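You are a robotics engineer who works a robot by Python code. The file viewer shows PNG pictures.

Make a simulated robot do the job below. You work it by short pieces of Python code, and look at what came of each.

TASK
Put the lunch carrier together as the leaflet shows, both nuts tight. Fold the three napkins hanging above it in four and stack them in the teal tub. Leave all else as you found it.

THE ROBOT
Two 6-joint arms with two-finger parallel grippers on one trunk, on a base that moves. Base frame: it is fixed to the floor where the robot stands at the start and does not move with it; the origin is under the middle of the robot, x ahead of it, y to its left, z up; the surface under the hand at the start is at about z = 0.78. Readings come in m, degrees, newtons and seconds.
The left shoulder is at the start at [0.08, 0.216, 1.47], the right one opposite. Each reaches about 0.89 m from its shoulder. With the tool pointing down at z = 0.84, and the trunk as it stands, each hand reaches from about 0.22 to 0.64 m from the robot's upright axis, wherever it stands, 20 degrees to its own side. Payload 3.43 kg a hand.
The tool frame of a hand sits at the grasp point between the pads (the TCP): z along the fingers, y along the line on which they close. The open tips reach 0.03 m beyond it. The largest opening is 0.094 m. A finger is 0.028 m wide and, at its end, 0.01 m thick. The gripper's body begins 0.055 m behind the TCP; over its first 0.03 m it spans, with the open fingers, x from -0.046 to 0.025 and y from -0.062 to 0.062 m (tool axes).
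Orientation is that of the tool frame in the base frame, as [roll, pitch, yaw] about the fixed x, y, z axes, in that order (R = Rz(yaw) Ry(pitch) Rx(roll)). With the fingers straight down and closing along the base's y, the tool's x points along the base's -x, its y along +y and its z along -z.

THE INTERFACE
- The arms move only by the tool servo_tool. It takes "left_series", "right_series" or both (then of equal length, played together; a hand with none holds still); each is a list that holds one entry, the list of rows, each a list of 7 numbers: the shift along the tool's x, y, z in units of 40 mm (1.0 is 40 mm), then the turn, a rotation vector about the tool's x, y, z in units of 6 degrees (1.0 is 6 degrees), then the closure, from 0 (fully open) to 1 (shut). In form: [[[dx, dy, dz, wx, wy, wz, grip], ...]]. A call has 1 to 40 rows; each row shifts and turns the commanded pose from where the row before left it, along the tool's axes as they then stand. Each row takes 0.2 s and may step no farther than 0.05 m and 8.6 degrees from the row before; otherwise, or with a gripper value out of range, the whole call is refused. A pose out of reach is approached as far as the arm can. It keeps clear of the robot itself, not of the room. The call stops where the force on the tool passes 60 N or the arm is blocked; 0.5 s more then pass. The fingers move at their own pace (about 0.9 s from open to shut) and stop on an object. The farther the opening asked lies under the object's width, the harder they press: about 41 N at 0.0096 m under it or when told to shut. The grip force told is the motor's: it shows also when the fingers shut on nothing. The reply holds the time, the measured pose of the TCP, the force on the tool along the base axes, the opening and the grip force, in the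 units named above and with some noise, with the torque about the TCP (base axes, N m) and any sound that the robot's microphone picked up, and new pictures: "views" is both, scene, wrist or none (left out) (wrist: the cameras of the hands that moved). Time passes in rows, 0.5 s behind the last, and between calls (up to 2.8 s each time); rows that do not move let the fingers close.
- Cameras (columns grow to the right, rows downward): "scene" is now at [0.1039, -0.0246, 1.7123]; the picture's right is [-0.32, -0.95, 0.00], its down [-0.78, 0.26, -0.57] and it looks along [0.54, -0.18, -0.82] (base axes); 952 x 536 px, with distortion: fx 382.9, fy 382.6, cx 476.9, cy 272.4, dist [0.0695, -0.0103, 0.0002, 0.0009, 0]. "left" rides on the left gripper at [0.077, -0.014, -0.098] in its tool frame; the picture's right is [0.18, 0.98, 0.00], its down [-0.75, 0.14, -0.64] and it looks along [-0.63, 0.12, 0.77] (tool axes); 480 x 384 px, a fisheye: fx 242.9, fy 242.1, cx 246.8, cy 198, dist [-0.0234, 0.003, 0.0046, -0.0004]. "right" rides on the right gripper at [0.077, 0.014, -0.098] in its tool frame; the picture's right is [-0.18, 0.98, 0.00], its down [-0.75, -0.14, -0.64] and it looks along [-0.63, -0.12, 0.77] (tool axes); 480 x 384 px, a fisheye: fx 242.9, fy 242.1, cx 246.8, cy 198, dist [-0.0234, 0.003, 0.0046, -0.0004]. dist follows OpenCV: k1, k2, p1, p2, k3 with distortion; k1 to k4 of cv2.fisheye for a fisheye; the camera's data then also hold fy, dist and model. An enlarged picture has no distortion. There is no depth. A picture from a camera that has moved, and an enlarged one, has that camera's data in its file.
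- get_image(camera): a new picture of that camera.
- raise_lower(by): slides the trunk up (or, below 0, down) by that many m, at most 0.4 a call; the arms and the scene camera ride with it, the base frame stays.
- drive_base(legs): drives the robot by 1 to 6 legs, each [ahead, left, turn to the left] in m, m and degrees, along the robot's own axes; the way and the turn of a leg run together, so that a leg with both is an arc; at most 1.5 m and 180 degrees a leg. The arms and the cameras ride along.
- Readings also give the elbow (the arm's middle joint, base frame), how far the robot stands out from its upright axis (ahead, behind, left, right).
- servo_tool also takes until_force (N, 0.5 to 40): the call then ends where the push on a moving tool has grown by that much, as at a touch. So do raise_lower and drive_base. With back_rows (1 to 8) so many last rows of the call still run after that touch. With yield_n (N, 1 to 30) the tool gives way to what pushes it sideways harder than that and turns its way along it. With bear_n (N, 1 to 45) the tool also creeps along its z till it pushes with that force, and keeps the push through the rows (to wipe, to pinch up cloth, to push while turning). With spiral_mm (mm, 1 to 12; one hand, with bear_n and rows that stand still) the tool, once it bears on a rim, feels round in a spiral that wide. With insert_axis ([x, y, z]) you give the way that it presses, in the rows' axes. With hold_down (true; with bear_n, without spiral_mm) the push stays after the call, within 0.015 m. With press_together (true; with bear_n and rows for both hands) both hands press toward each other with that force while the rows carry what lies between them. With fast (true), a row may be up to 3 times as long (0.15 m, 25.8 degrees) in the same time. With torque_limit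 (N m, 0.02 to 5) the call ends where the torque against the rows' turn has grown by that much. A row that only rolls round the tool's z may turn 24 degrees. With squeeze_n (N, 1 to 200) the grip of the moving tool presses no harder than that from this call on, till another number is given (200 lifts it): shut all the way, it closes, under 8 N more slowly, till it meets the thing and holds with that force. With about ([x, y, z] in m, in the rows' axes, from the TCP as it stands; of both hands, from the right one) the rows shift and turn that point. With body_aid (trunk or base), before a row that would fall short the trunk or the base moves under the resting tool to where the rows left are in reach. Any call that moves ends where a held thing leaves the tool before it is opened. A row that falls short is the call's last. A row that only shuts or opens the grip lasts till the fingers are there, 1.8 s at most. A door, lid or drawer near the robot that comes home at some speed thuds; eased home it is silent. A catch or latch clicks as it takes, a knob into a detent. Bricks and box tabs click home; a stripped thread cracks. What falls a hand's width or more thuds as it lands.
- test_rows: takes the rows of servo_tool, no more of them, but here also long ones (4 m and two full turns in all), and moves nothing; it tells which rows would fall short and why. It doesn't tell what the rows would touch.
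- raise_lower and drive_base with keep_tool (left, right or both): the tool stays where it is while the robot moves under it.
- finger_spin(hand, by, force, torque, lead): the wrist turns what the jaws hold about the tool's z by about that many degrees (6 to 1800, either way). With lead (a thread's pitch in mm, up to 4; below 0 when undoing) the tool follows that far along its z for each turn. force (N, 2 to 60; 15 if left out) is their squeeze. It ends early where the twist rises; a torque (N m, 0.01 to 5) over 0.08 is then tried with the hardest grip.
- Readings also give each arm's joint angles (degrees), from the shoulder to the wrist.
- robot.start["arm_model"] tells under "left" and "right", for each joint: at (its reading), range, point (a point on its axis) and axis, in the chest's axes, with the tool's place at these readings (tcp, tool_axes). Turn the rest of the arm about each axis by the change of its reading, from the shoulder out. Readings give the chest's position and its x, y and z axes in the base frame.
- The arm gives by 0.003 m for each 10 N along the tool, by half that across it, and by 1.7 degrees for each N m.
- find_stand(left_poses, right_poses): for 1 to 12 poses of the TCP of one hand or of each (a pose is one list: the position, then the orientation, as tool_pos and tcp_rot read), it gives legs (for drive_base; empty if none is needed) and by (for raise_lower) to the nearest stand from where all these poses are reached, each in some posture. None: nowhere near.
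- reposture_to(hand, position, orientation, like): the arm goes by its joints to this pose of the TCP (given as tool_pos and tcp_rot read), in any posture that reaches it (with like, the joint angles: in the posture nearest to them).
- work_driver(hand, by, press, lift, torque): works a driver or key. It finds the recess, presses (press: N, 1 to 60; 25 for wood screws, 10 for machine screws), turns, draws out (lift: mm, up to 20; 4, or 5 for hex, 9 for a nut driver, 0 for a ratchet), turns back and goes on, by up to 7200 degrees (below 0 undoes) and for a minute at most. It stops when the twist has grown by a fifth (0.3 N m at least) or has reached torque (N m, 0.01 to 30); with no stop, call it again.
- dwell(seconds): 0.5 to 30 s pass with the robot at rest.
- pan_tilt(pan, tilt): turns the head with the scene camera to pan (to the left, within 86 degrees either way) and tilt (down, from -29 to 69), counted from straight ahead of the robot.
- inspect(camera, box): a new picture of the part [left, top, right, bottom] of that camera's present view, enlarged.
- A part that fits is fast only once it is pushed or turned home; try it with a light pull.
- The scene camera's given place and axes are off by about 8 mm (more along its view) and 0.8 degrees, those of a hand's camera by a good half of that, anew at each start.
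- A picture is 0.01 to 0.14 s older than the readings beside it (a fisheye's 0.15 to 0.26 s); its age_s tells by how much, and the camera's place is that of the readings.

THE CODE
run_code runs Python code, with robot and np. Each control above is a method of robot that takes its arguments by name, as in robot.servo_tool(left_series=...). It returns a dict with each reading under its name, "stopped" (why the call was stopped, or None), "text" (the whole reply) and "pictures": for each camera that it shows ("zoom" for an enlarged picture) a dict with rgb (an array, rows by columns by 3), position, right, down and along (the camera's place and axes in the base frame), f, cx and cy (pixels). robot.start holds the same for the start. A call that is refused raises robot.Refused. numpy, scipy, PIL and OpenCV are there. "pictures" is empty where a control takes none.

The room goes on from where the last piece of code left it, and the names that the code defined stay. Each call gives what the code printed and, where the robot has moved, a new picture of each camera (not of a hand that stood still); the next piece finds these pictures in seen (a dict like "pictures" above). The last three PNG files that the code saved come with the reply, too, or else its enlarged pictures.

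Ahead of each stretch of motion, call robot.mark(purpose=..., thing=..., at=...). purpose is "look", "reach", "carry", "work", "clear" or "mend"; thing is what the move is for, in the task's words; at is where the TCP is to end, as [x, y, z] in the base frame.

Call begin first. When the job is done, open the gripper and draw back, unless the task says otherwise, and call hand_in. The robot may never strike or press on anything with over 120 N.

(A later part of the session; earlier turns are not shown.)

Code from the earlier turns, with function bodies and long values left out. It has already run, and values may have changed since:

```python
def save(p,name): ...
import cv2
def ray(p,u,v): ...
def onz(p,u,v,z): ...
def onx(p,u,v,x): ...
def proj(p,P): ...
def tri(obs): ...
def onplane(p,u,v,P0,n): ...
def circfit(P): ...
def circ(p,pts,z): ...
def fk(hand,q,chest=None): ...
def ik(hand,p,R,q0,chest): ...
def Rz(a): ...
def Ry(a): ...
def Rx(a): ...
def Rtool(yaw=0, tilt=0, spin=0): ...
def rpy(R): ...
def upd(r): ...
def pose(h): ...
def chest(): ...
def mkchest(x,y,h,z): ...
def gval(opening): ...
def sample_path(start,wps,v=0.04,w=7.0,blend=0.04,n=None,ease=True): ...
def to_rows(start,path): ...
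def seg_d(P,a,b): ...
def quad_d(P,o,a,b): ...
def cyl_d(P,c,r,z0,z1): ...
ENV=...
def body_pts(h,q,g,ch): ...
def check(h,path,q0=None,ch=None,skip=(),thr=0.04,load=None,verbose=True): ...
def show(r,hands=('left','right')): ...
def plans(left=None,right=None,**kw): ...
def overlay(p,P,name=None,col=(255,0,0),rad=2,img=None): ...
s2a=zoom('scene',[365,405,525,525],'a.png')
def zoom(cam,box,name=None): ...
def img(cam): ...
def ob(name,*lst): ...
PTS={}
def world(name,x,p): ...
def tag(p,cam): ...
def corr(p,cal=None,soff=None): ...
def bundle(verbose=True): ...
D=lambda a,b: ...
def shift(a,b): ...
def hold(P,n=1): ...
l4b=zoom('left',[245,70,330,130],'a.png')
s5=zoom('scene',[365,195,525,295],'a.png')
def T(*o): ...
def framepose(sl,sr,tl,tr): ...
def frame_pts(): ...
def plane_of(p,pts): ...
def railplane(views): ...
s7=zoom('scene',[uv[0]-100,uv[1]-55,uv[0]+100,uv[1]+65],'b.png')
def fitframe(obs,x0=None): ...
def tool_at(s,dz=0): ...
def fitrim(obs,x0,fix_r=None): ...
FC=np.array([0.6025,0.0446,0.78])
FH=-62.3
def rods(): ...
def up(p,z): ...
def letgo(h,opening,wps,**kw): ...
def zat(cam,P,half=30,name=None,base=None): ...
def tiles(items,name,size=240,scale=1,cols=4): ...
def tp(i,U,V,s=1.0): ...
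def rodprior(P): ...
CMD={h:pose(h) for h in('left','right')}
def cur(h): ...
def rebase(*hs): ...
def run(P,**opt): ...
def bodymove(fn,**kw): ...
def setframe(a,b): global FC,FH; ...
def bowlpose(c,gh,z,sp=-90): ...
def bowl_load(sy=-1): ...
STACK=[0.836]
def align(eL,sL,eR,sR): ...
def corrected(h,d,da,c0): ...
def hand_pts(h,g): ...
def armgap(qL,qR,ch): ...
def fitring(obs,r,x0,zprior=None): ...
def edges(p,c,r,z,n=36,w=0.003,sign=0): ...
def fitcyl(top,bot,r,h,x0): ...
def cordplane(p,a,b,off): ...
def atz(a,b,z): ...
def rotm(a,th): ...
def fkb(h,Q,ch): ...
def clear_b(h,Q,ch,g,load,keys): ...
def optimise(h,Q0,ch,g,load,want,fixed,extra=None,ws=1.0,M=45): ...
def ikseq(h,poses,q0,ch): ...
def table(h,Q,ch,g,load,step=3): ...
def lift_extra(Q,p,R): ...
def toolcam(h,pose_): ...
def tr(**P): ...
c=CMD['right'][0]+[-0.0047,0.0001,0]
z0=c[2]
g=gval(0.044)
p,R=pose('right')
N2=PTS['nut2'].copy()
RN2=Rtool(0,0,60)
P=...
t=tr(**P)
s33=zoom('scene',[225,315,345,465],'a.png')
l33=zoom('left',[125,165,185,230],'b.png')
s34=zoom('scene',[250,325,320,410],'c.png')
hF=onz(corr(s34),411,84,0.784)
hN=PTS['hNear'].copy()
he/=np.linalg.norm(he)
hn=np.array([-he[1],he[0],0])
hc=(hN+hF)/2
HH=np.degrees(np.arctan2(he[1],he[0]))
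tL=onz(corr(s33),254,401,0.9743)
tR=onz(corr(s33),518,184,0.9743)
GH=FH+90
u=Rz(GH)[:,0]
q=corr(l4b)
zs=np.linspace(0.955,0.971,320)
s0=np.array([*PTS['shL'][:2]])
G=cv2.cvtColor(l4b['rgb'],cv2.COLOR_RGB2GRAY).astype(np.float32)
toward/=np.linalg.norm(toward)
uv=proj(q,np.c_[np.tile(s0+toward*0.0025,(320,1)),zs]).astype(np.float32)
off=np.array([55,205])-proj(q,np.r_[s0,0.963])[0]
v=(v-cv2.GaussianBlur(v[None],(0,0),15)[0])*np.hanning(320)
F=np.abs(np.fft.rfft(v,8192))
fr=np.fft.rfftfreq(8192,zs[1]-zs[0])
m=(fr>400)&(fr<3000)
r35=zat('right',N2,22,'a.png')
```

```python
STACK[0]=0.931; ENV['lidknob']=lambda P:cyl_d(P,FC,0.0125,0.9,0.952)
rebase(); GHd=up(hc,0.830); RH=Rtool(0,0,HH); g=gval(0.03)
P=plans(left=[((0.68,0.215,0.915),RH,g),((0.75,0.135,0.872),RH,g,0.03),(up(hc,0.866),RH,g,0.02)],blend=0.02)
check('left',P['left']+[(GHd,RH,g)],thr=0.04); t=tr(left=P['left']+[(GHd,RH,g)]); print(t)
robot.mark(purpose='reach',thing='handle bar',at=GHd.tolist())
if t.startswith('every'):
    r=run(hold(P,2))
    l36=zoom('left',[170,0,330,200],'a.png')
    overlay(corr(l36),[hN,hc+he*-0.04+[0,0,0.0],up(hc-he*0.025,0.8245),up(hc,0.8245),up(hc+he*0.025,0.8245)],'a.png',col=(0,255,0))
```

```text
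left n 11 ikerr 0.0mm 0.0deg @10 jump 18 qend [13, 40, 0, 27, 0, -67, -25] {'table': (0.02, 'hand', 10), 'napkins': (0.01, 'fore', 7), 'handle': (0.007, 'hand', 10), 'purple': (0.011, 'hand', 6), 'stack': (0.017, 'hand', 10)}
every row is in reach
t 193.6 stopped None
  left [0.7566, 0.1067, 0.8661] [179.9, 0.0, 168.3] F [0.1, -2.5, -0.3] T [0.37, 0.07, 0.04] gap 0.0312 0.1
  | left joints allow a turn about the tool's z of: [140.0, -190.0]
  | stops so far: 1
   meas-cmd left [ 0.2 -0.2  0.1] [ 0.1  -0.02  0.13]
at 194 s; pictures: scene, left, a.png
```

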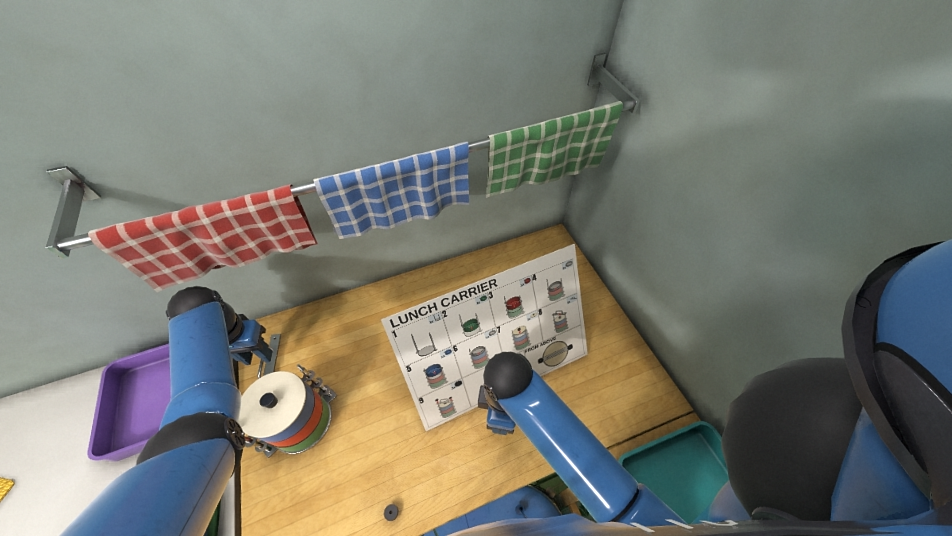

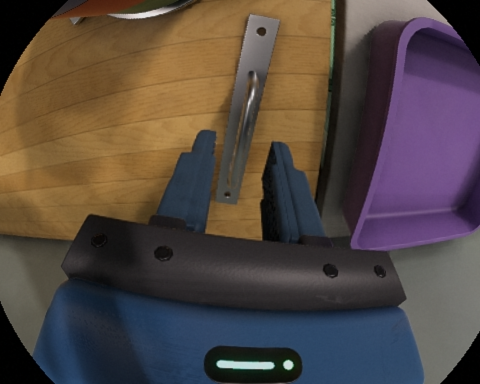

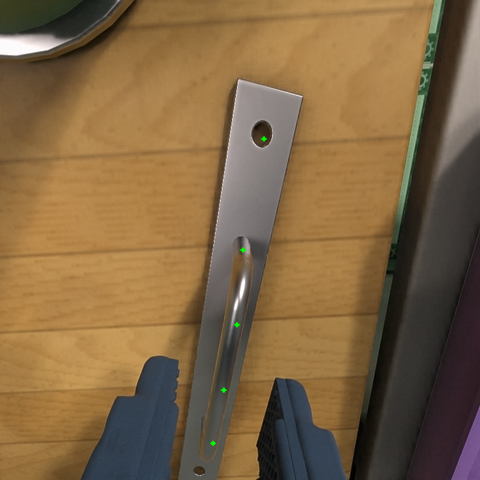

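```python
hN=onz(corr(l36),261.5,133.5,0.784); hF2=onz(corr(l36),199,471,0.784); print(hN,hF2,hF,np.linalg.norm(hN-hF2))
hc=(hN+hF2)/2; HH=np.degrees(np.arctan2(*(hF2-hN)[1::-1])); GHd=up(hc,0.830); RH=Rtool(0,0,HH); print(hc,HH)
P=plans(left=[(GHd,RH,g,0.015)]); P['left']+=[(GHd,RH,1.0)]; r=run(P); del ENV['handle']
h_load=np.array([(x,y,0.049,0.002) for x in np.linspace(-0.085,0.085,9) for y in(-0.01,0.01)])
ENV['purple']=lambda P:np.minimum(quad_d(P,(0.64,0.17,0.85),(0.86,0.19,0.85),(0.65,0.42,0.85)),quad_d(P,(0.64,0.17,0.85),(0.86,0.19,0.85),(0.64,0.17,0.78)))
P1=plans(left=[(GHd+[-0.003,-0.002,0.025],RH,1.0,0.02),((0.72,0.092,0.875),Rtool(0,0,-38),1.0,0.025),((0.688,0.085,0.92),Rtool(0,0,-52),1.0,0.025),((0.686,0.087,0.985),Rtool(0,0,FH),1.0,0.03)],blend=0.012)
qs=check('left',P1['left'],load=h_load,thr=0.04)
ch=chest(); e=P1['left'][-1]
check('left',[(e[0]+[0,0,0.057],e[1],1),(up(FC,1.04),e[1],1),(up(FC,1.032),e[1],1)],q0=qs[-1],ch=(ch[0]+[0,0,0.057],ch[1]),load=h_load,thr=0.04);
```

```text
[0.6824 0.1215 0.784 ] [0.8289 0.0907 0.784 ] [0.8291 0.0917 0.784 ] 0.14963819080910556
[0.7557 0.1061 0.784 ] -11.857458563860133
t 195.5 stopped None
  left [0.7551, 0.1064, 0.8301] [-180.0, 0.0, 168.3] F [-0.5, -0.8, 1.3] T [0.23, -0.04, 0.06] gap 0.0057 41.3
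  | left joints allow a turn about the tool's z of: [140.0, -190.0]
  | stops so far: 1
   meas-cmd left [-0.6  0.3  0.1] [-0.    0.    0.16]
left n 11 ikerr 0.0mm 0.0deg @1 jump 10 qend [13, 19, 0, 91, 0, -110, -74] {'table': (0.008, 'load', 0), 'napkins': (0.022, 'fore', 3), 'purple': (0.013, 'load', 6), 'stack': (0.005, 'hand', 5), 'lidknob': (0.033, 'hand', 7)}
left n 3 ikerr 0.0mm 0.0deg @1 jump 19 qend [9, 5, 0, 108, 0, -113, -71] {'rail': (0.039, 'fore', 0), 'napkins': (0.017, 'hand', 0), 'rods': (0.01, 'load', 2), 'lidknob': (0.029, 'load', 2)}
at 196 s; pictures: scene, left
```

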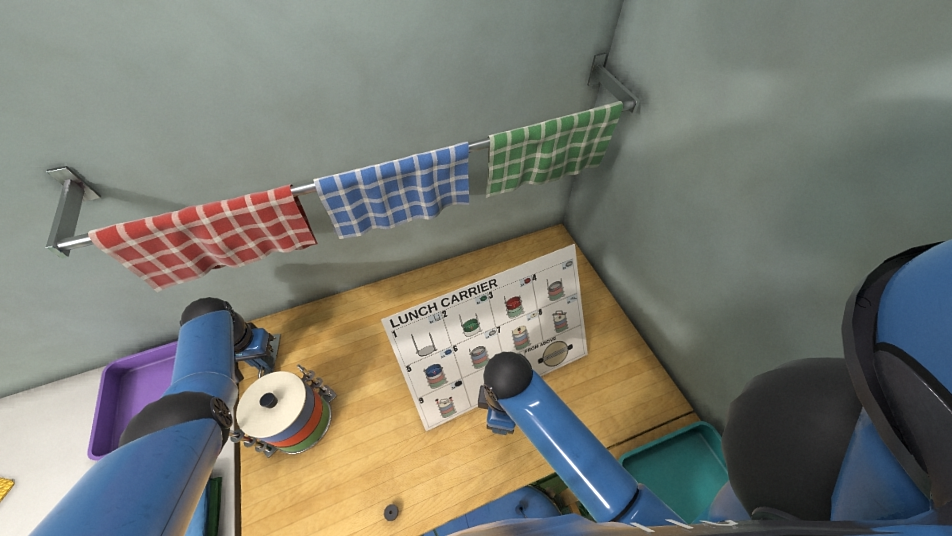

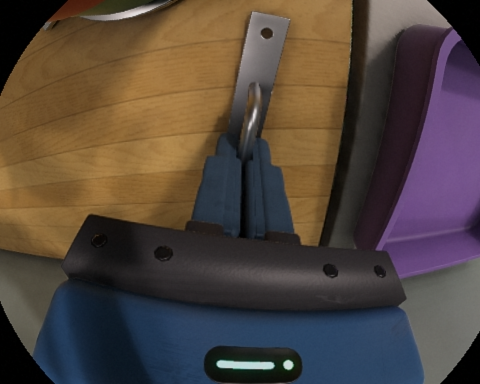

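```python
P1=plans(left=[(GHd+[-0.002,-0.002,0.035],RH,1.0,0.02),((0.726,0.094,0.888),Rtool(0,0,-35),1.0,0.025),((0.692,0.087,0.93),Rtool(0,0,-52),1.0,0.025),((0.686,0.087,0.985),Rtool(0,0,FH),1.0,0.03)],blend=0.012)
qs=check('left',P1['left'],load=h_load,thr=0.04)
robot.mark(purpose='carry',thing='handle bar',at=up(FC,1.004).tolist())
r=run(P1)
if not r['stopped']:
    r=bodymove(robot.raise_lower,by=0.056)
    P=plans(left=[(up(FC+u*0.02,1.04),Rtool(0,0,FH),1.0,0.025),(up(FC,1.033),Rtool(0,0,FH),1.0,0.012)],blend=0.01); t=tr(**P); print(t)
    if t.startswith('every'):
        r=run(hold(P,2)); bl=img('left'); bs=img('scene'); rl,rr=rods()
        a1=zat('left',up(rl,0.98),25,'a.png',bl); a2=zat('scene',up(rr,0.98),22,'b.png',bs); a3=zat('left',up(rr,0.98),25,'c.png',bl)
```

```text
left n 11 ikerr 0.0mm 0.0deg @1 jump 9 qend [13, 19, 0, 91, 0, -110, -74] {'table': (0.008, 'load', 0), 'napkins': (0.011, 'fore', 4), 'purple': (0.015, 'load', 6), 'stack': (0.018, 'hand', 0)}
t 198.1 stopped None
  left [0.6857, 0.0872, 0.9856] [-180.0, 0.0, 118.3] F [-0.1, -2.0, -1.4] T [0.35, 0.1, 0.01] gap 0.0057 41.1
  | left joints allow a turn about the tool's z of: [90.0, -240.0]
  | stops so far: 1
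   meas-cmd left [-0.3  0.2  0.6] [-0.    0.    0.07]
t 199.3 stopped None
  left [0.6856, 0.0873, 1.04] [180.0, 0.0, 118.4] F [-0.2, 0.2, -0.7] T [-0.05, -0.04, 0.24] gap 0.0057 41.2
  right [0.4431, -0.3619, 0.9471] [179.8, 0.0, -119.7] F [0.2, -1.8, 0.7] T [0.13, 0.14, -0.09] gap 0.0442 0.0
  | stops so far: 1
  chest [0.1529, -0.231, 1.5046] [0.1498, -0.2331, -0.2] [array([-0.6,  0.2, -1.2]), array([-0. ,  0.3, -0.3])]
every row is in reach
t 201.0 stopped None
  left [0.5997, 0.0453, 1.0327] [180.0, 0.0, 118.4] F [0.5, -1.4, -0.4] T [0.17, 0.18, 0.1] gap 0.0057 41.0
  | left joints allow a turn about the tool's z of: [100.0, -240.0]
  | stops so far: 1
   meas-cmd left [-0.1  0.1 -0.3] [ 0.   -0.    0.17]
at 201 s; pictures: scene, right, left, a.png, b.png, c.png
```

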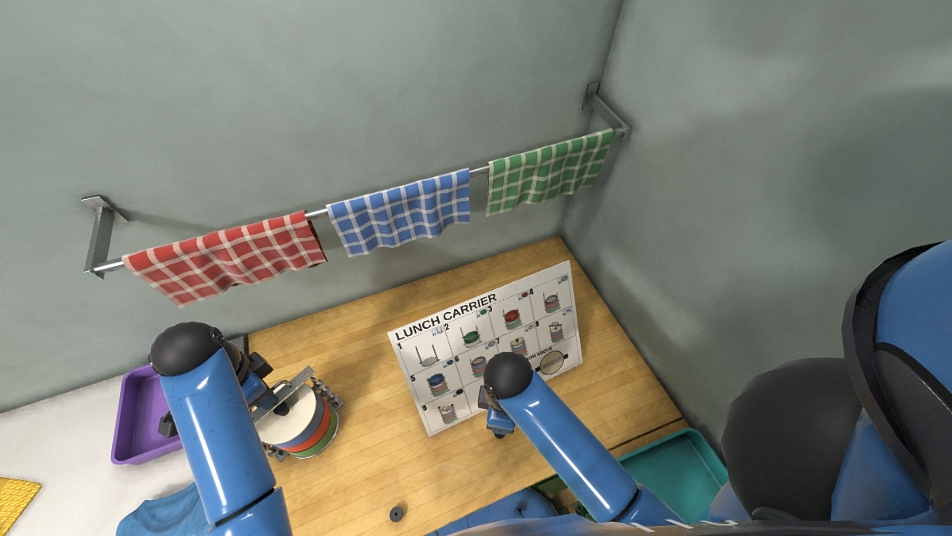

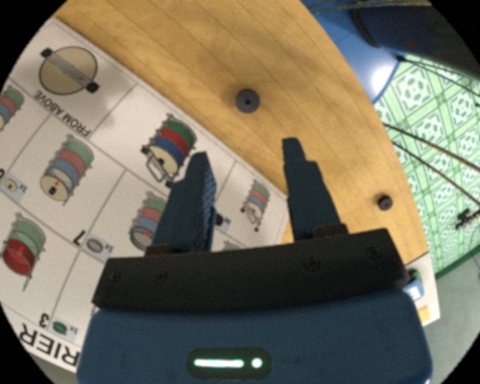

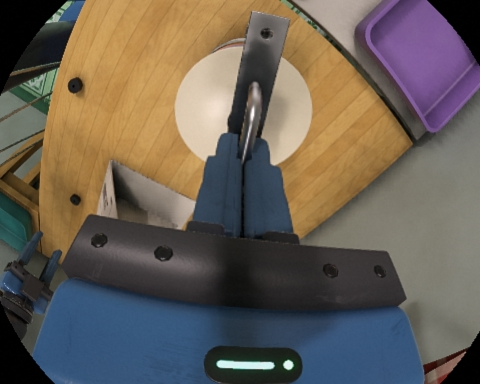

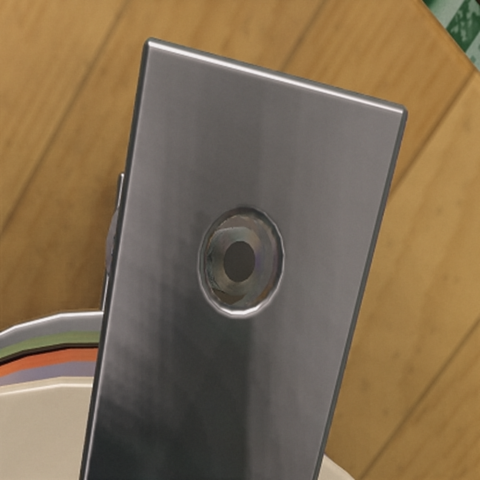

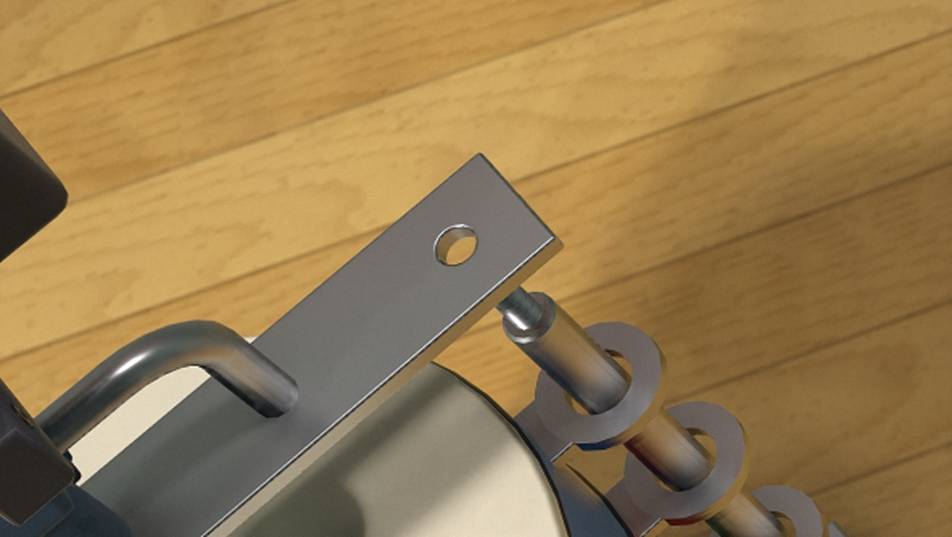

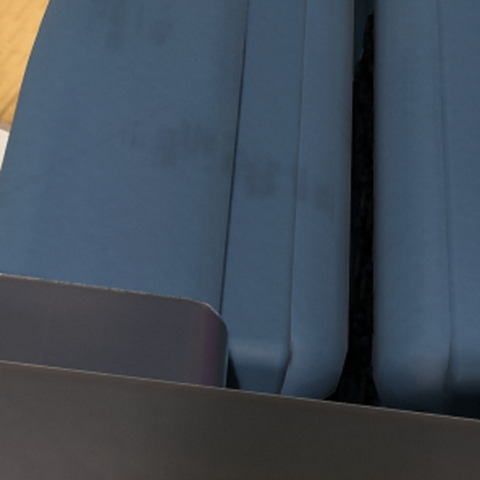

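```python
p,R=pose('left'); ze=p[2]-0.046
eL=onz(corr(a1),241.5,263,ze); sL=onz(corr(a1),239,261.5,0.9743); eR=onz(corr(a2),455.5,245,ze); sR=onz(corr(a2),528,315,0.9528)
d,da,c0=align(eL,sL,eR,sR); print(sL,sR)
c,Rc=corrected('left',d,da,c0)
if np.linalg.norm(d)<0.002 and abs(da)<1.5:
    P=plans(left=[(up(c,1.028),Rc,1.0,0.003),(up(c,1.018),None,1.0,0.003),(up(c,0.999),None,1.0,0.004)],blend=0)
    r=run(P,until_force=6)
    a1=zat('left',up(rl,0.96),25,'a.png'); a2=zat('scene',up(rr,0.96),22,'b.png')
```

```text
L d [-0.6 -0.5] R d [-0.1 -0.1] ear span 0.14859545887361633
shift [0.3331 0.2816 0.    ] turn -0.2543259304754827
[0.5656 0.1113 0.9743] [ 0.6366 -0.0193  0.9528]
t 203.8 stopped stopped in row 11 (left hand): the force on the tool changed by as much as was asked; the commanded pose now lies on the row's line, as far along as the tool got
  left [0.6002, 0.0458, 1.0033] [-179.9, 0.0, 117.9] F [0.7, -2.2, -1.2] T [0.35, -0.01, 0.16] gap 0.0057 41.3
  | left joints allow a turn about the tool's z of: [100.0, -240.0]
  | stops so far: 1
  | stopped in row 11 (left hand): the force on the tool changed by as much as was asked; the commanded pose now lies on the row's line, as far along as the tool got
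   meas-cmd left [0.1 0.3 4.3] [-0.05  0.09 -0.08]
at 204 s; pictures: scene, left, a.png, b.png
```

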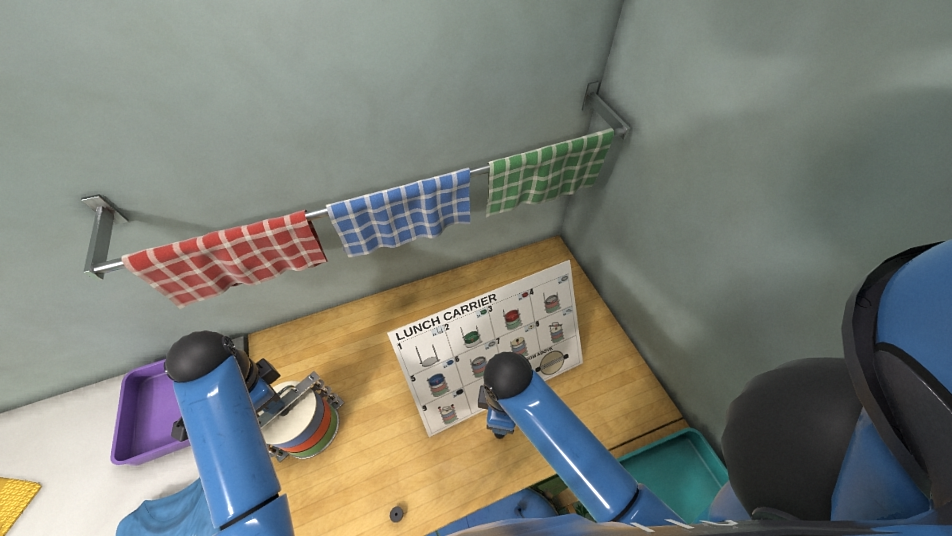

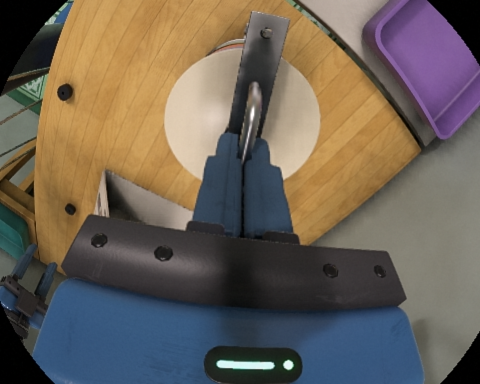

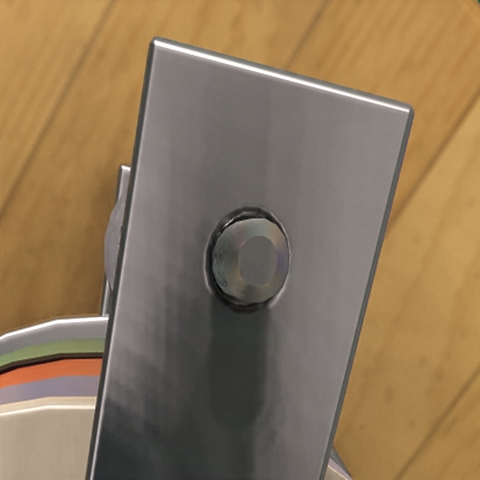

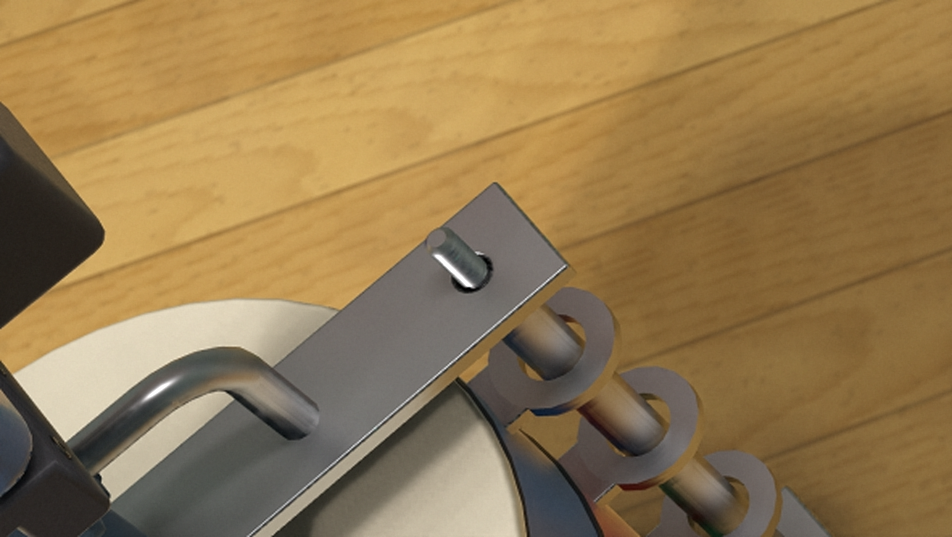

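```python
lf=zoom('left',[180,120,310,250],'a.png')
rf=zoom('left',[0,220,70,320],'b.png')
sf=zoom('scene',[470,385,540,445],'c.png')
```

```text
at 204 s; pictures: a.png, b.png, c.png
```

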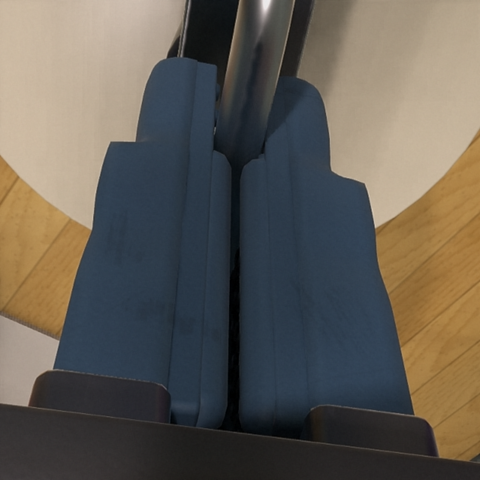

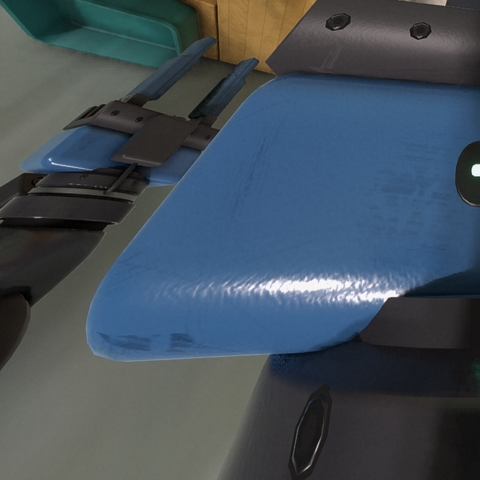

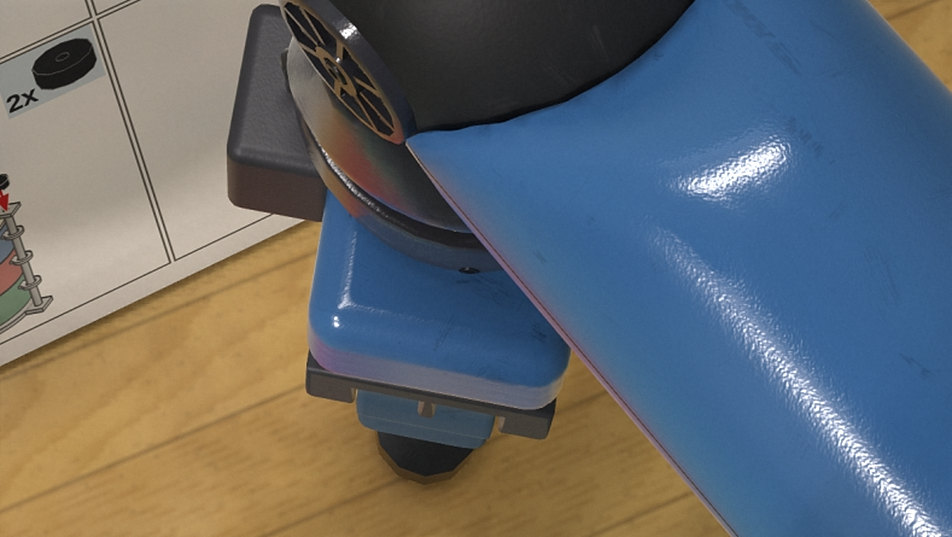

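```python
p,R=lf['poses']['left']; q=corr(lf)
for xx in(0.010,0.014):
    print(xx,[tuple(np.round((R.T@(onplane(q,u_,v_,p+R[:,0]*xx,R[:,0])-p))[1:]*1000,1).tolist()) for u_,v_ in[(215,65),(165,59),(148,82),(136,141),(109,142),(95,228),(55,368),(228,165),(298,78),(322,97),(331,171),(365,183),(376,262),(412,412)]])
# width from the side view s5
p,R=s5['poses']['left']; q=corr(s5); g_=s5['gaps']['left']/2
for yy in(0.010,0.015):
    print(yy,[tuple(np.round((R.T@(onplane(q,u_,v_,p+R[:,1]*(g_+yy),R[:,1])-p))[[0,2]]*1000,1).tolist()) for u_,v_ in[(437,244),(428,289),(386,262),(379,306),(385,303),(300,294),(308,338)]])
```

```text
0.01 [(-4.1, 38.3), (-12.8, 37.2), (-14.9, 27.8), (-15.0, 8.9), (-18.7, 7.4), (-17.9, -13.3), (-18.7, -37.8), (-1.4, 6.4), (10.6, 39.0), (14.5, 33.2), (14.1, 9.4), (19.2, 7.6), (18.5, -11.6), (19.2, -37.5)]
0.014 [(-4.6, 29.7), (-12.7, 28.7), (-14.6, 19.8), (-14.8, 2.1), (-18.2, 0.8), (-17.5, -18.7), (-18.2, -41.6), (-2.1, -0.2), (9.2, 30.3), (12.9, 24.9), (12.5, 2.6), (17.3, 0.9), (16.6, -17.1), (17.3, -41.3)]
0.01 [(10.8, 30.2), (-14.5, 30.8), (10.4, 4.4), (-14.2, 5.5), (-13.7, 8.4), (8.8, -36.9), (-18.3, -29.0)]
0.015 [(16.5, 25.3), (-8.5, 25.9), (16.1, -0.2), (-8.2, 0.9), (-7.7, 3.8), (14.6, -41.1), (-12.2, -33.3)]
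at 204 s; pictures: none, as the robot has not moved
```

```python
def flats(p,pts,z):
    W=np.array([onz(corr(p),u_,v_,z) for u_,v_ in pts]); c,r_,_=circfit(W); ang=np.arctan2(W[:,1]-c[1],W[:,0]-c[0])
    a0=np.degrees(np.angle(np.exp(12j*ang).mean()))/12; return c,r_,(a0+15)%30
c2,r2,f2=flats(r35,[(197,143),(260,140),(318,173),(349,228),(348,285),(322,337),(268,366),(208,368),(155,343),(119,293),(115,236),(143,175)],0.7915); print(c2,r2,f2,PTS['nut2'],onz(corr(r35),232,259,0.7915))
c1,r1,f1=flats(s2a,[(190,418),(209,420),(223,433),(227,452),(223,473),(210,490),(191,497),(172,494),(159,481),(155,462),(160,441),(174,425)],0.7915); print(c1,r1,f1,PTS['nut1'])
SL=(sL+onz(corr(a1),257,260,0.9743))/2; SR=onz(corr(a2),436,240,0.9743); print('studs',SL,SR)
def near(f,h0): return f+30*round((h0-f)/30)
RN1=Rtool(0,0,near(f1,45)-90); RN2=Rtool(0,0,near(f2,150)-90); print(near(f1,45),near(f2,150))
N1=up(PTS['nut1'],0.8115); N2=up((PTS['nut2']+up(c2,0))/2,0.8115)
g=gval(0.04); robot.mark(purpose='clear',thing='handle bar',at=up(FC,1.04).tolist())
r=run({'left':[(*CMD['left'],gval(0.03))]}); rebase()
p,R=pose('left')
P=plans(left=[(up(p,1.04),R,gval(0.03),0.02),(up(p-u*0.1,1.03),Rtool(0,2,-58),g),((0.41,-0.08,0.93),RN1,g),(up(N1,0.84),RN1,g,0.025)],right=[(up(N2,0.84),RN2,g,0.025)],blend=0.02)
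for h in P: check(h,P[h],thr=0.04)
t=tr(left=P['left']+[(N1,RN1,g)],right=P['right']+[(N2,RN2,g)]); print(t)
robot.mark(purpose='reach',thing='nuts',at=N1.tolist())
if t.startswith('every'):
    r=run(hold(P,2)); n1=zat('left',PTS['nut1'],28,'a.png'); n2=zat('right',PTS['nut2'],28,'b.png'); s37=zoom('scene',[235,355,355,470],'c.png')
```

```text
[ 0.4426 -0.3615] 0.013710178640808266 22.081968658152135 [ 0.4409 -0.3627  0.7935] [ 0.4427 -0.3617  0.7915]
[ 0.3675 -0.1061] 0.013786785669824886 2.7595227395007598 [ 0.3675 -0.1065  0.7934]
studs [0.5654 0.1114 0.9743] [ 0.6358 -0.0194  0.9743]
32.75952273950076 142.08196865815214
t 204.8 stopped None
  left [0.6002, 0.0457, 1.0032] [-180.0, 0.0, 117.9] F [-0.7, -2.6, 0.6] T [0.44, -0.16, 0.22] gap 0.0298 0.1
  | left joints allow a turn about the tool's z of: [100.0, -240.0]
  | stops so far: 1
   meas-cmd left [ 0.  -0.1 -0.1] [ 0.05 -0.09 -0.  ]
left n 14 ikerr 0.0mm 0.0deg @8 jump 7 qend [-34, -27, 0, 102, 0, -74, -23] {'table': (0.03, 'hand', 13), 'lidknob': (0.031, 'hand', 0)}
right n 14 ikerr 0.0mm 0.0deg @12 jump 2 qend [-22, -18, 0, 96, 0, -78, -30] {'table': (0.03, 'hand', 13), 'leaflet': (0.037, 'hand', 13)}
every row is in reach
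t 208.2 stopped None
  left [0.3678, -0.1071, 0.8403] [179.9, 0.2, 123.0] F [0.4, -1.2, 0.0] T [0.31, 0.08, 0.19] gap 0.0398 0.0
  right [0.4419, -0.3624, 0.8399] [-179.8, -0.1, -127.8] F [1.5, -0.5, 1.1] T [0.01, 0.21, 0.12] gap 0.0413 0.0
  | left joints allow a turn about the tool's z of: [150.0, -190.0]
  | right joints allow a turn about the tool's z of: [200.0, -140.0]
  | stops so far: 1
   meas-cmd left [ 0.3 -0.6  0.3] [-0.11 -0.19  0.24]
   meas-cmd right [ 0.1 -0.3 -0.1] [-0.2  -0.1   0.12]
at 208 s; pictures: scene, right, left, a.png, b.png, c.png
```

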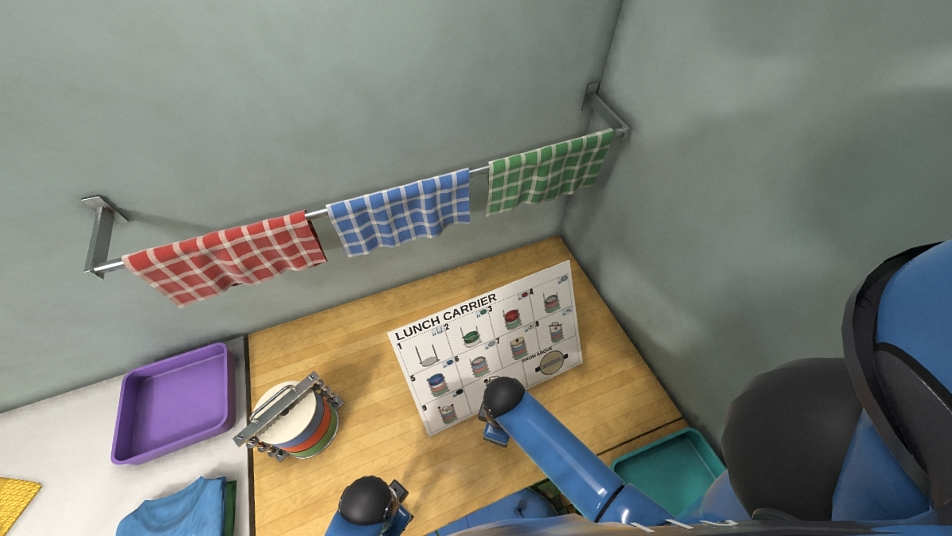

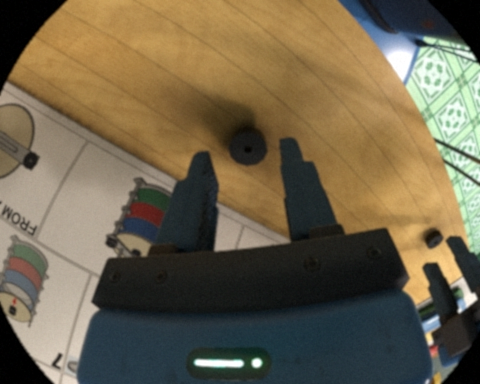

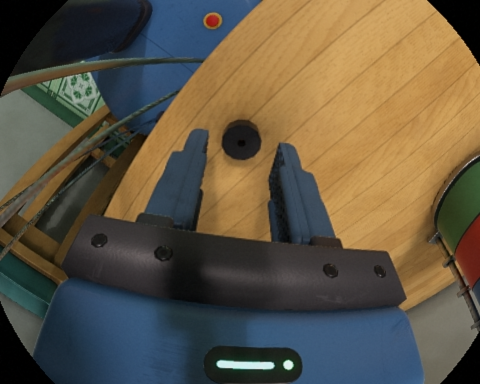

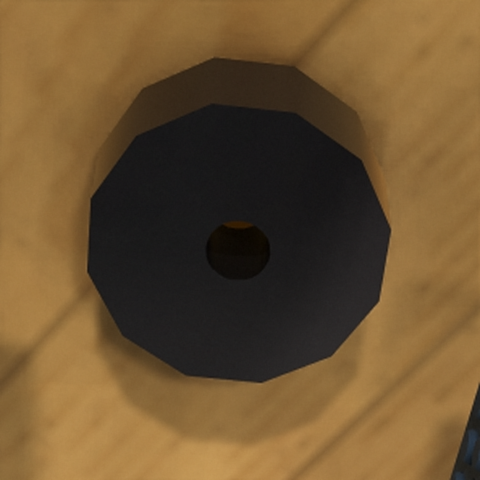

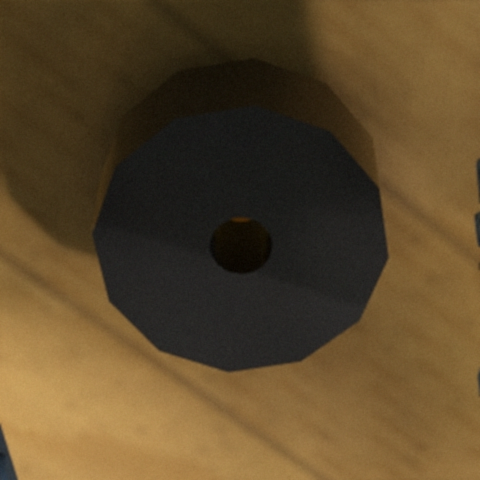

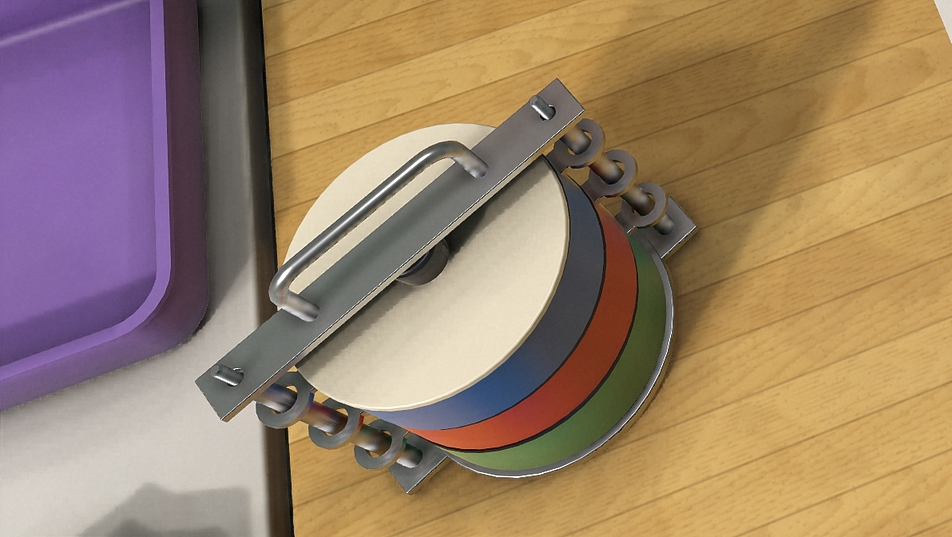

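```python
ob('nut1',(n1,238,250,3)); ob('nut2',(n2,241,245,3),(r35,232,259,3)); sd=bundle()
zn=(PTS['nut1'][2]+PTS['nut2'][2])/2; print(PTS['nut1'],PTS['nut2'])
c1,r1,f1=flats(n1,[(212,104),(294,113),(361,159),(391,230),(380,301),(333,355),(262,382),(187,375),(122,336),(87,271),(91,199),(136,137)],zn); print(c1,r1,f1)
c2,r2,f2=flats(n2,[(257,107),(328,130),(378,185),(388,257),(360,320),(301,360),(228,371),(158,349),(108,299),(93,233),(118,166),(180,119)],zn); print(c2,r2,f2)
W=onz(corr(n1),212,104,zn); o,d=ray(corr(n1),216,57); s=((W-o)[:2]@d[:2])/(d[:2]@d[:2]); print('nut bottom z',(o+s*d)[2],'top',zn)
```

```text
scene [-3.5  2.  14.5] [0.06 0.08 1.04] sd [1.6 1.2 1. ] [0.07 0.09 0.06]
left [3.  3.2 1.5] [-0.03  0.36 -0.05] sd [0.4 0.3 0.8] [0.05 0.07 0.08]
right [ 0.4 -0.  -3.5] [-0.01 -0.05 -0.3 ] sd [1. 1. 1.] [0.16 0.22 0.12]
stands {0: (array([0.4, 0.3]), np.float64(-0.0))}
rms 0.5687141182188071 [('nut2', 'right', 243, [-0.3, 2.1]), ('footR2', 'left', 182, [0.0, -2.3])]
[ 0.3673 -0.1065  0.7941] [ 0.4409 -0.3625  0.7941]
[ 0.3674 -0.1067] 0.013595178968373952 7.489635630941091
[ 0.4405 -0.3627] 0.013465080591065019 21.696665474321687
nut bottom z 0.7839530424426844 top 0.7941195560116947
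at 208 s; pictures: none, as the robot has not moved
```

```python
N1=up(c1,0.8145); N2=up(c2,0.8145); RN1=Rtool(0,0,near(f1,35)-90); RN2=Rtool(0,0,near(f2,142)-90)
oL=pose('left')[0]-CMD['left'][0]; oR=pose('right')[0]-CMD['right'][0]
P=plans(left=[(N1-oL+[0,0,0.012],RN1,g,0.012),(N1-oL,RN1,g,0.012)],right=[(N2-oR+[0,0,0.012],RN2,g,0.012),(N2-oR,RN2,g,0.012)],blend=0.003)
r=run(P)
r=run({h:[(*CMD[h],1.0)] for h in('left','right')},squeeze_n=20)
n1=zoom('left',[205,115,285,195],'a.png'); n2=zoom('right',[205,120,285,200],'b.png')
```

```text
t 209.5 stopped None
  left [0.3677, -0.1069, 0.8144] [180.0, 0.1, 127.7] F [-1.3, -1.1, 1.3] T [0.24, -0.13, 0.09] gap 0.0398 0.0
  right [0.4406, -0.3631, 0.8142] [-179.8, -0.1, -128.3] F [0.9, -0.6, 1.1] T [0.15, 0.14, 0.02] gap 0.0413 0.0
  | left joints allow a turn about the tool's z of: [150.0, -190.0]
  | right joints allow a turn about the tool's z of: [200.0, -140.0]
  | stops so far: 1
   meas-cmd left [ 0.6 -0.8  0.2] [-0.08 -0.06  0.21]
   meas-cmd right [ 0.2 -0.7 -0.4] [-0.2  -0.09  0.  ]
t 210.8 stopped None
  left [0.3672, -0.1065, 0.8141] [180.0, 0.1, 127.7] F [-0.7, -1.7, 0.3] T [0.28, 0.0, 0.04] gap 0.0251 18.7
  right [0.4407, -0.3631, 0.8147] [-179.8, -0.1, -128.3] F [0.7, -0.6, 2.0] T [0.14, 0.14, -0.05] gap 0.026 18.1
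  | left joints allow a turn about the tool's z of: [150.0, -190.0]
  | right joints allow a turn about the tool's z of: [200.0, -140.0]
  | stops so far: 1
   meas-cmd left [ 0.1 -0.4 -0.1] [-0.08 -0.06  0.21]
   meas-cmd right [ 0.3 -0.7  0.1] [-0.2  -0.09  0.  ]
at 211 s; pictures: scene, right, left, a.png, b.png
```

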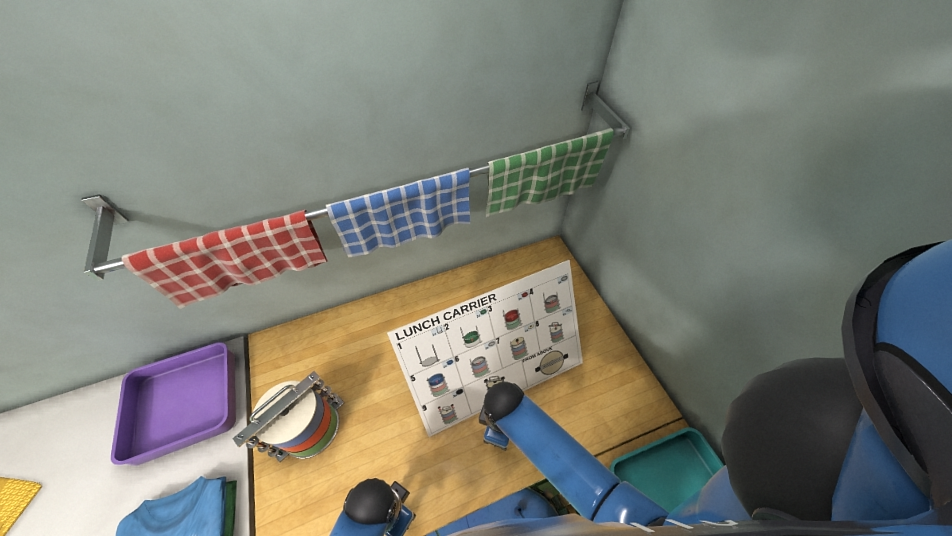

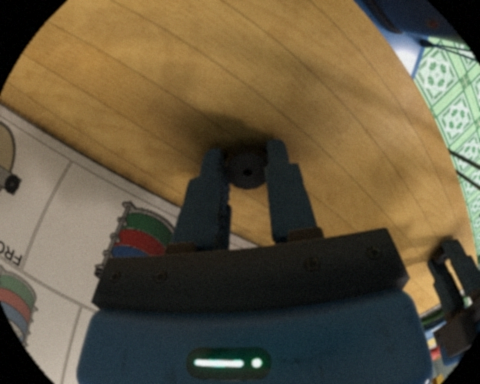

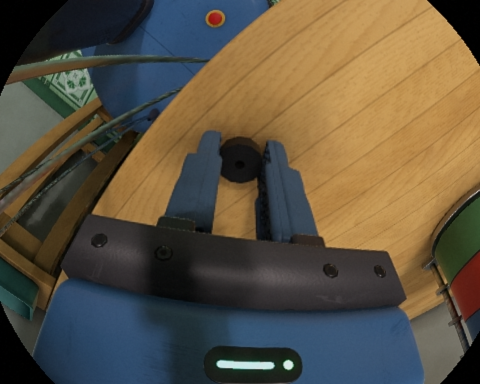

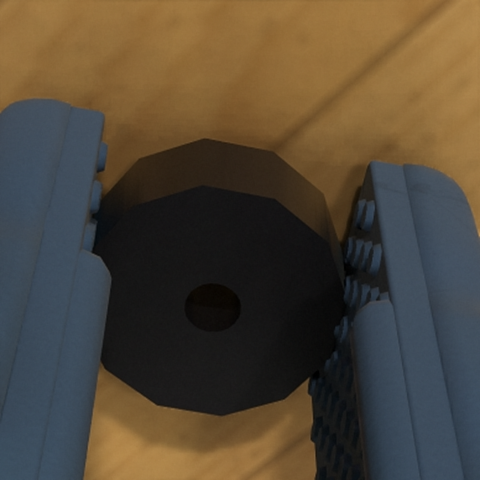

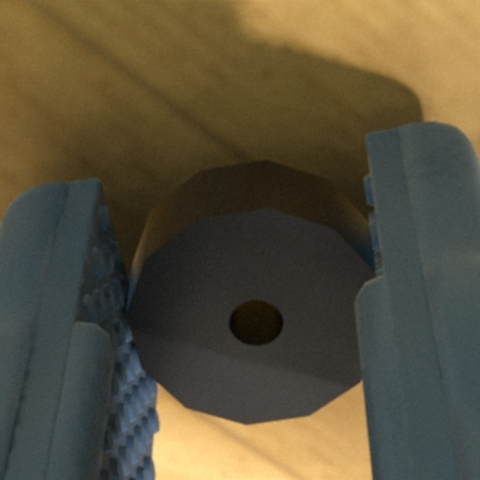

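```python
for h,pp,uv in(('left',n1,(212.5,307.5)),('right',n2,(256,322))):
    p,R=pose(h); print(h,'nut in tool',R.T@(onz(corr(pp),*uv,0.7941)-p)*1000)
ENV['bar']=lambda P:np.minimum(seg_d(P,up(rods()[0],0.955),up(rods()[1],0.955))-0.005,seg_d(P,up(FC+Rz(FH)[:,0]*0.036,0.992),up(FC-Rz(FH)[:,0]*0.036,0.992))-0.007)
RS1=Rtool(0,0,-17); pr,Rr,_=cur('right'); pl,Rl,_=cur('left')
P=plans(left=[(up(pl,0.86),Rl,1.0,0.025),((0.46,0.04,1.015),Rtool(0,2,-30),1.0,0.035),(up(SL-u*0.03,1.036),RS1,1.0,0.025),(up(SL,1.034),RS1,1.0,0.012)],right=[(up(pr,0.86),Rr,1.0,0.02),((0.47,-0.27,0.99),Rtool(0,0,60),1.0,0.03)],blend=0.02)
qs={h:check(h,P[h],thr=0.04) for h in P}; print(min(armgap(a_,b_,chest()) for a_,b_ in zip(qs['left'],qs['right'])))
t=tr(**P); print(t)
robot.mark(purpose='carry',thing='first nut',at=up(SL,1.005).tolist())
if t.startswith('every'):
    r=run(hold(P,2)); a1=zoom('left',[200,100,290,195],'a.png'); a3=zat('right',up(SL,0.99),20,'b.png'); a2=zat('scene',up(SL,0.99),22,'c.png')
```

```text
left nut in tool [ 0.0089 -0.698  20.    ]
right nut in tool [-1.0135  0.6242 20.5962]
left n 16 ikerr 0.0mm 0.0deg @3 jump 9 qend [21, 2, 0, 112, 0, -114, -38] {'table': (0.017, 'hand', 0), 'rods': (0.027, 'hand', 14), 'bar': (0.02, 'hand', 15)}
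right n 16 ikerr 0.0mm 0.0deg @6 jump 2 qend [-37, -9, 0, 115, 0, -106, -23] {'table': (0.01, 'hand', 0)}
0.15541217429531407
every row is in reach
t 214.7 stopped None
  left [0.5651, 0.1106, 1.0349] [179.8, -0.1, 163.1] F [-0.9, -2.0, 0.7] T [0.31, -0.11, 0.05] gap 0.0251 18.2
  right [0.4699, -0.2705, 0.9897] [-179.9, -0.2, -120.3] F [0.8, -0.6, 0.5] T [0.06, 0.11, 0.04] gap 0.026 18.6
  | left joints allow a turn about the tool's z of: [130.0, -210.0]
  | right joints allow a turn about the tool's z of: [190.0, -140.0]
  | stops so far: 1
   meas-cmd left [-0.3 -0.8  0.9] [0.22 0.04 0.1 ]
   meas-cmd right [-0.1 -0.5 -0.3] [-0.22  0.01 -0.3 ]
at 215 s; pictures: scene, right, left, a.png, b.png, c.png
```

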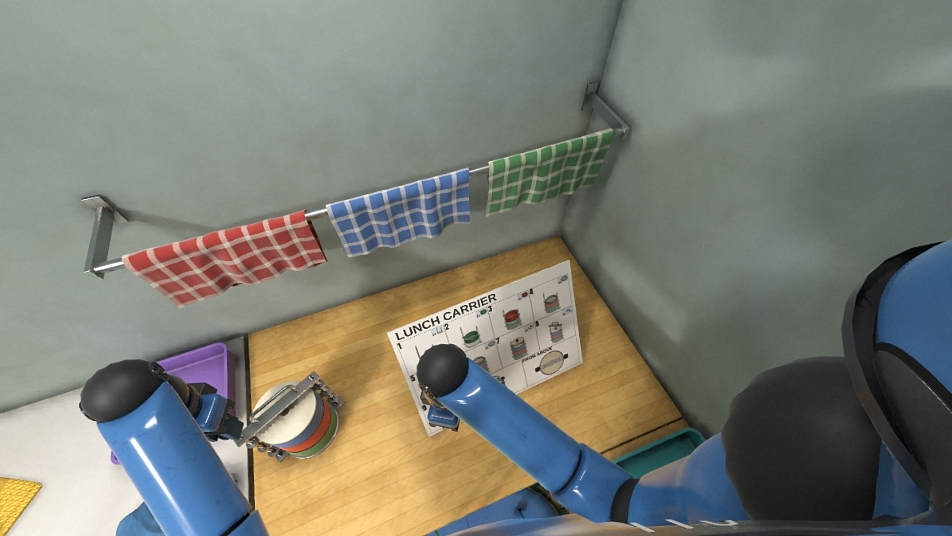

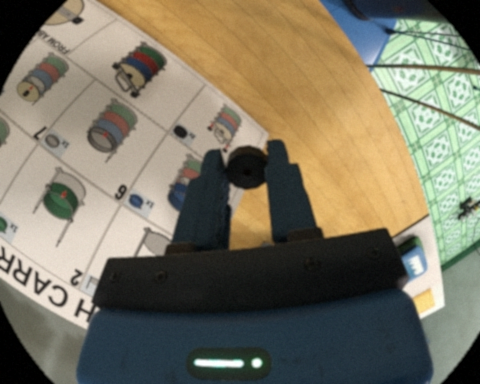

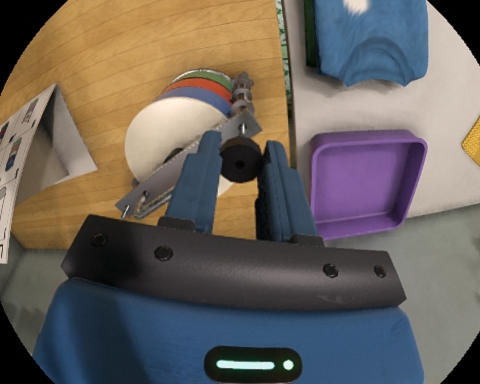

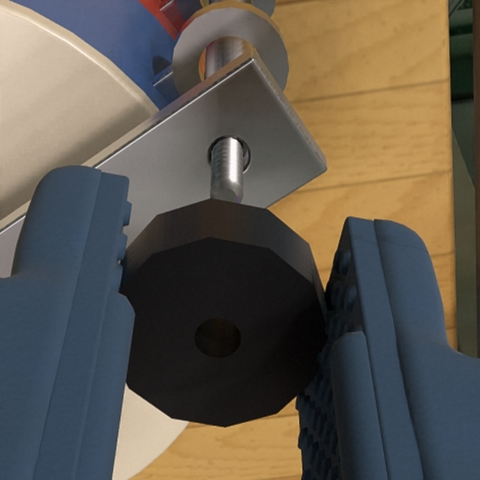

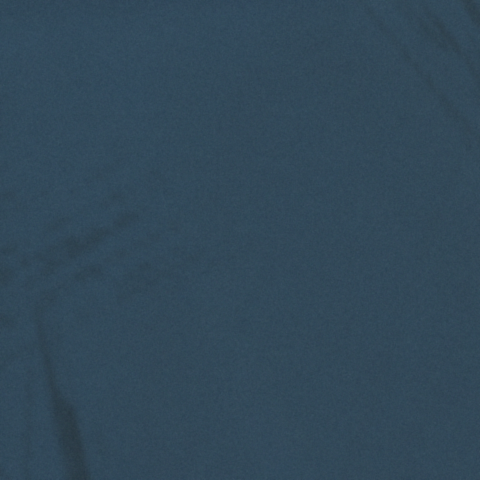

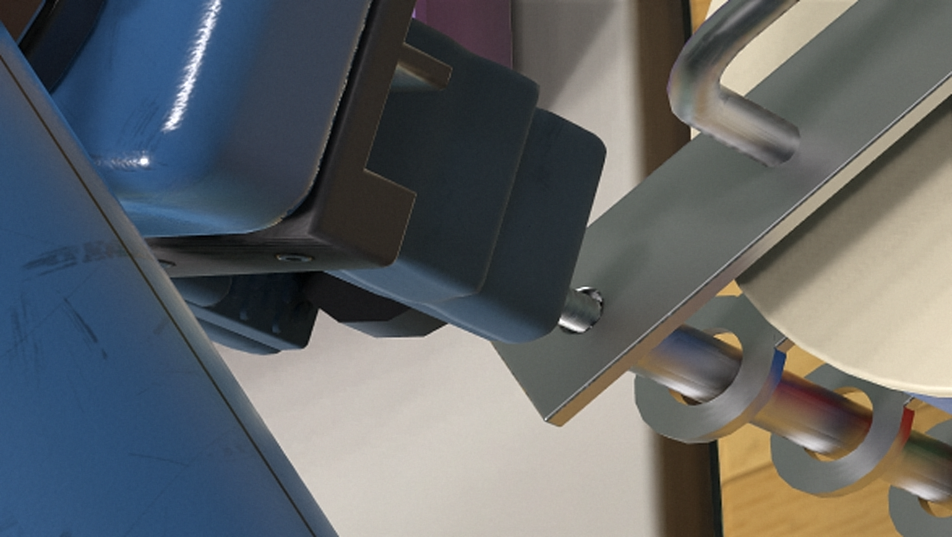

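```python
p,R=pose('left'); nut=onz(corr(a1),217,338,p[2]-0.020); hole=onz(corr(a1),229.5,155,0.9575); tip=onz(corr(a1),226,203,0.9743)
print('nut',nut,R.T@(nut-p),'hole',hole,'tip',tip,'SL',SL,'head',onz(corr(a2),584,310,0.9575))
stud=(hole+tip+SL)/3; d=up(stud-nut,0); print(d*1000)
c=CMD['left'][0]+d
P=plans(left=[(up(c,1.018),None,1.0,0.008),(up(c,1.008),None,1.0,0.004),(up(c,0.998),None,1.0,0.002)],blend=0)
r=run(P,until_force=5)
a1=zoom('left',[200,100,290,195],'a.png')
```

```text
nut [0.5647 0.11   1.0149] [ 0.0001 -0.0007  0.02  ] hole [0.5662 0.111  0.9575] tip [0.5665 0.1105 0.9743] SL [0.5654 0.1114 0.9743] head [0.5665 0.111  0.9575]
[1.2614 0.9355 0.    ]
t 217.0 stopped stopped in row 8 (left hand): the force on the tool changed by as much as was asked; the commanded pose now lies on the row's line, as far along as the tool got
  left [0.5668, 0.1118, 1.0084] [179.9, -0.2, 163.1] F [-1.2, -0.6, 1.1] T [0.22, -0.15, 0.09] gap 0.0251 17.5
  | left joints allow a turn about the tool's z of: [130.0, -210.0]
  | stops so far: 1
  | stopped in row 8 (left hand): the force on the tool changed by as much as was asked; the commanded pose now lies on the row's line, as far along as the tool got
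   meas-cmd left [ 0.2 -0.5 10.4] [0.15 0.16 0.1 ]
at 217 s; pictures: scene, left, a.png
```

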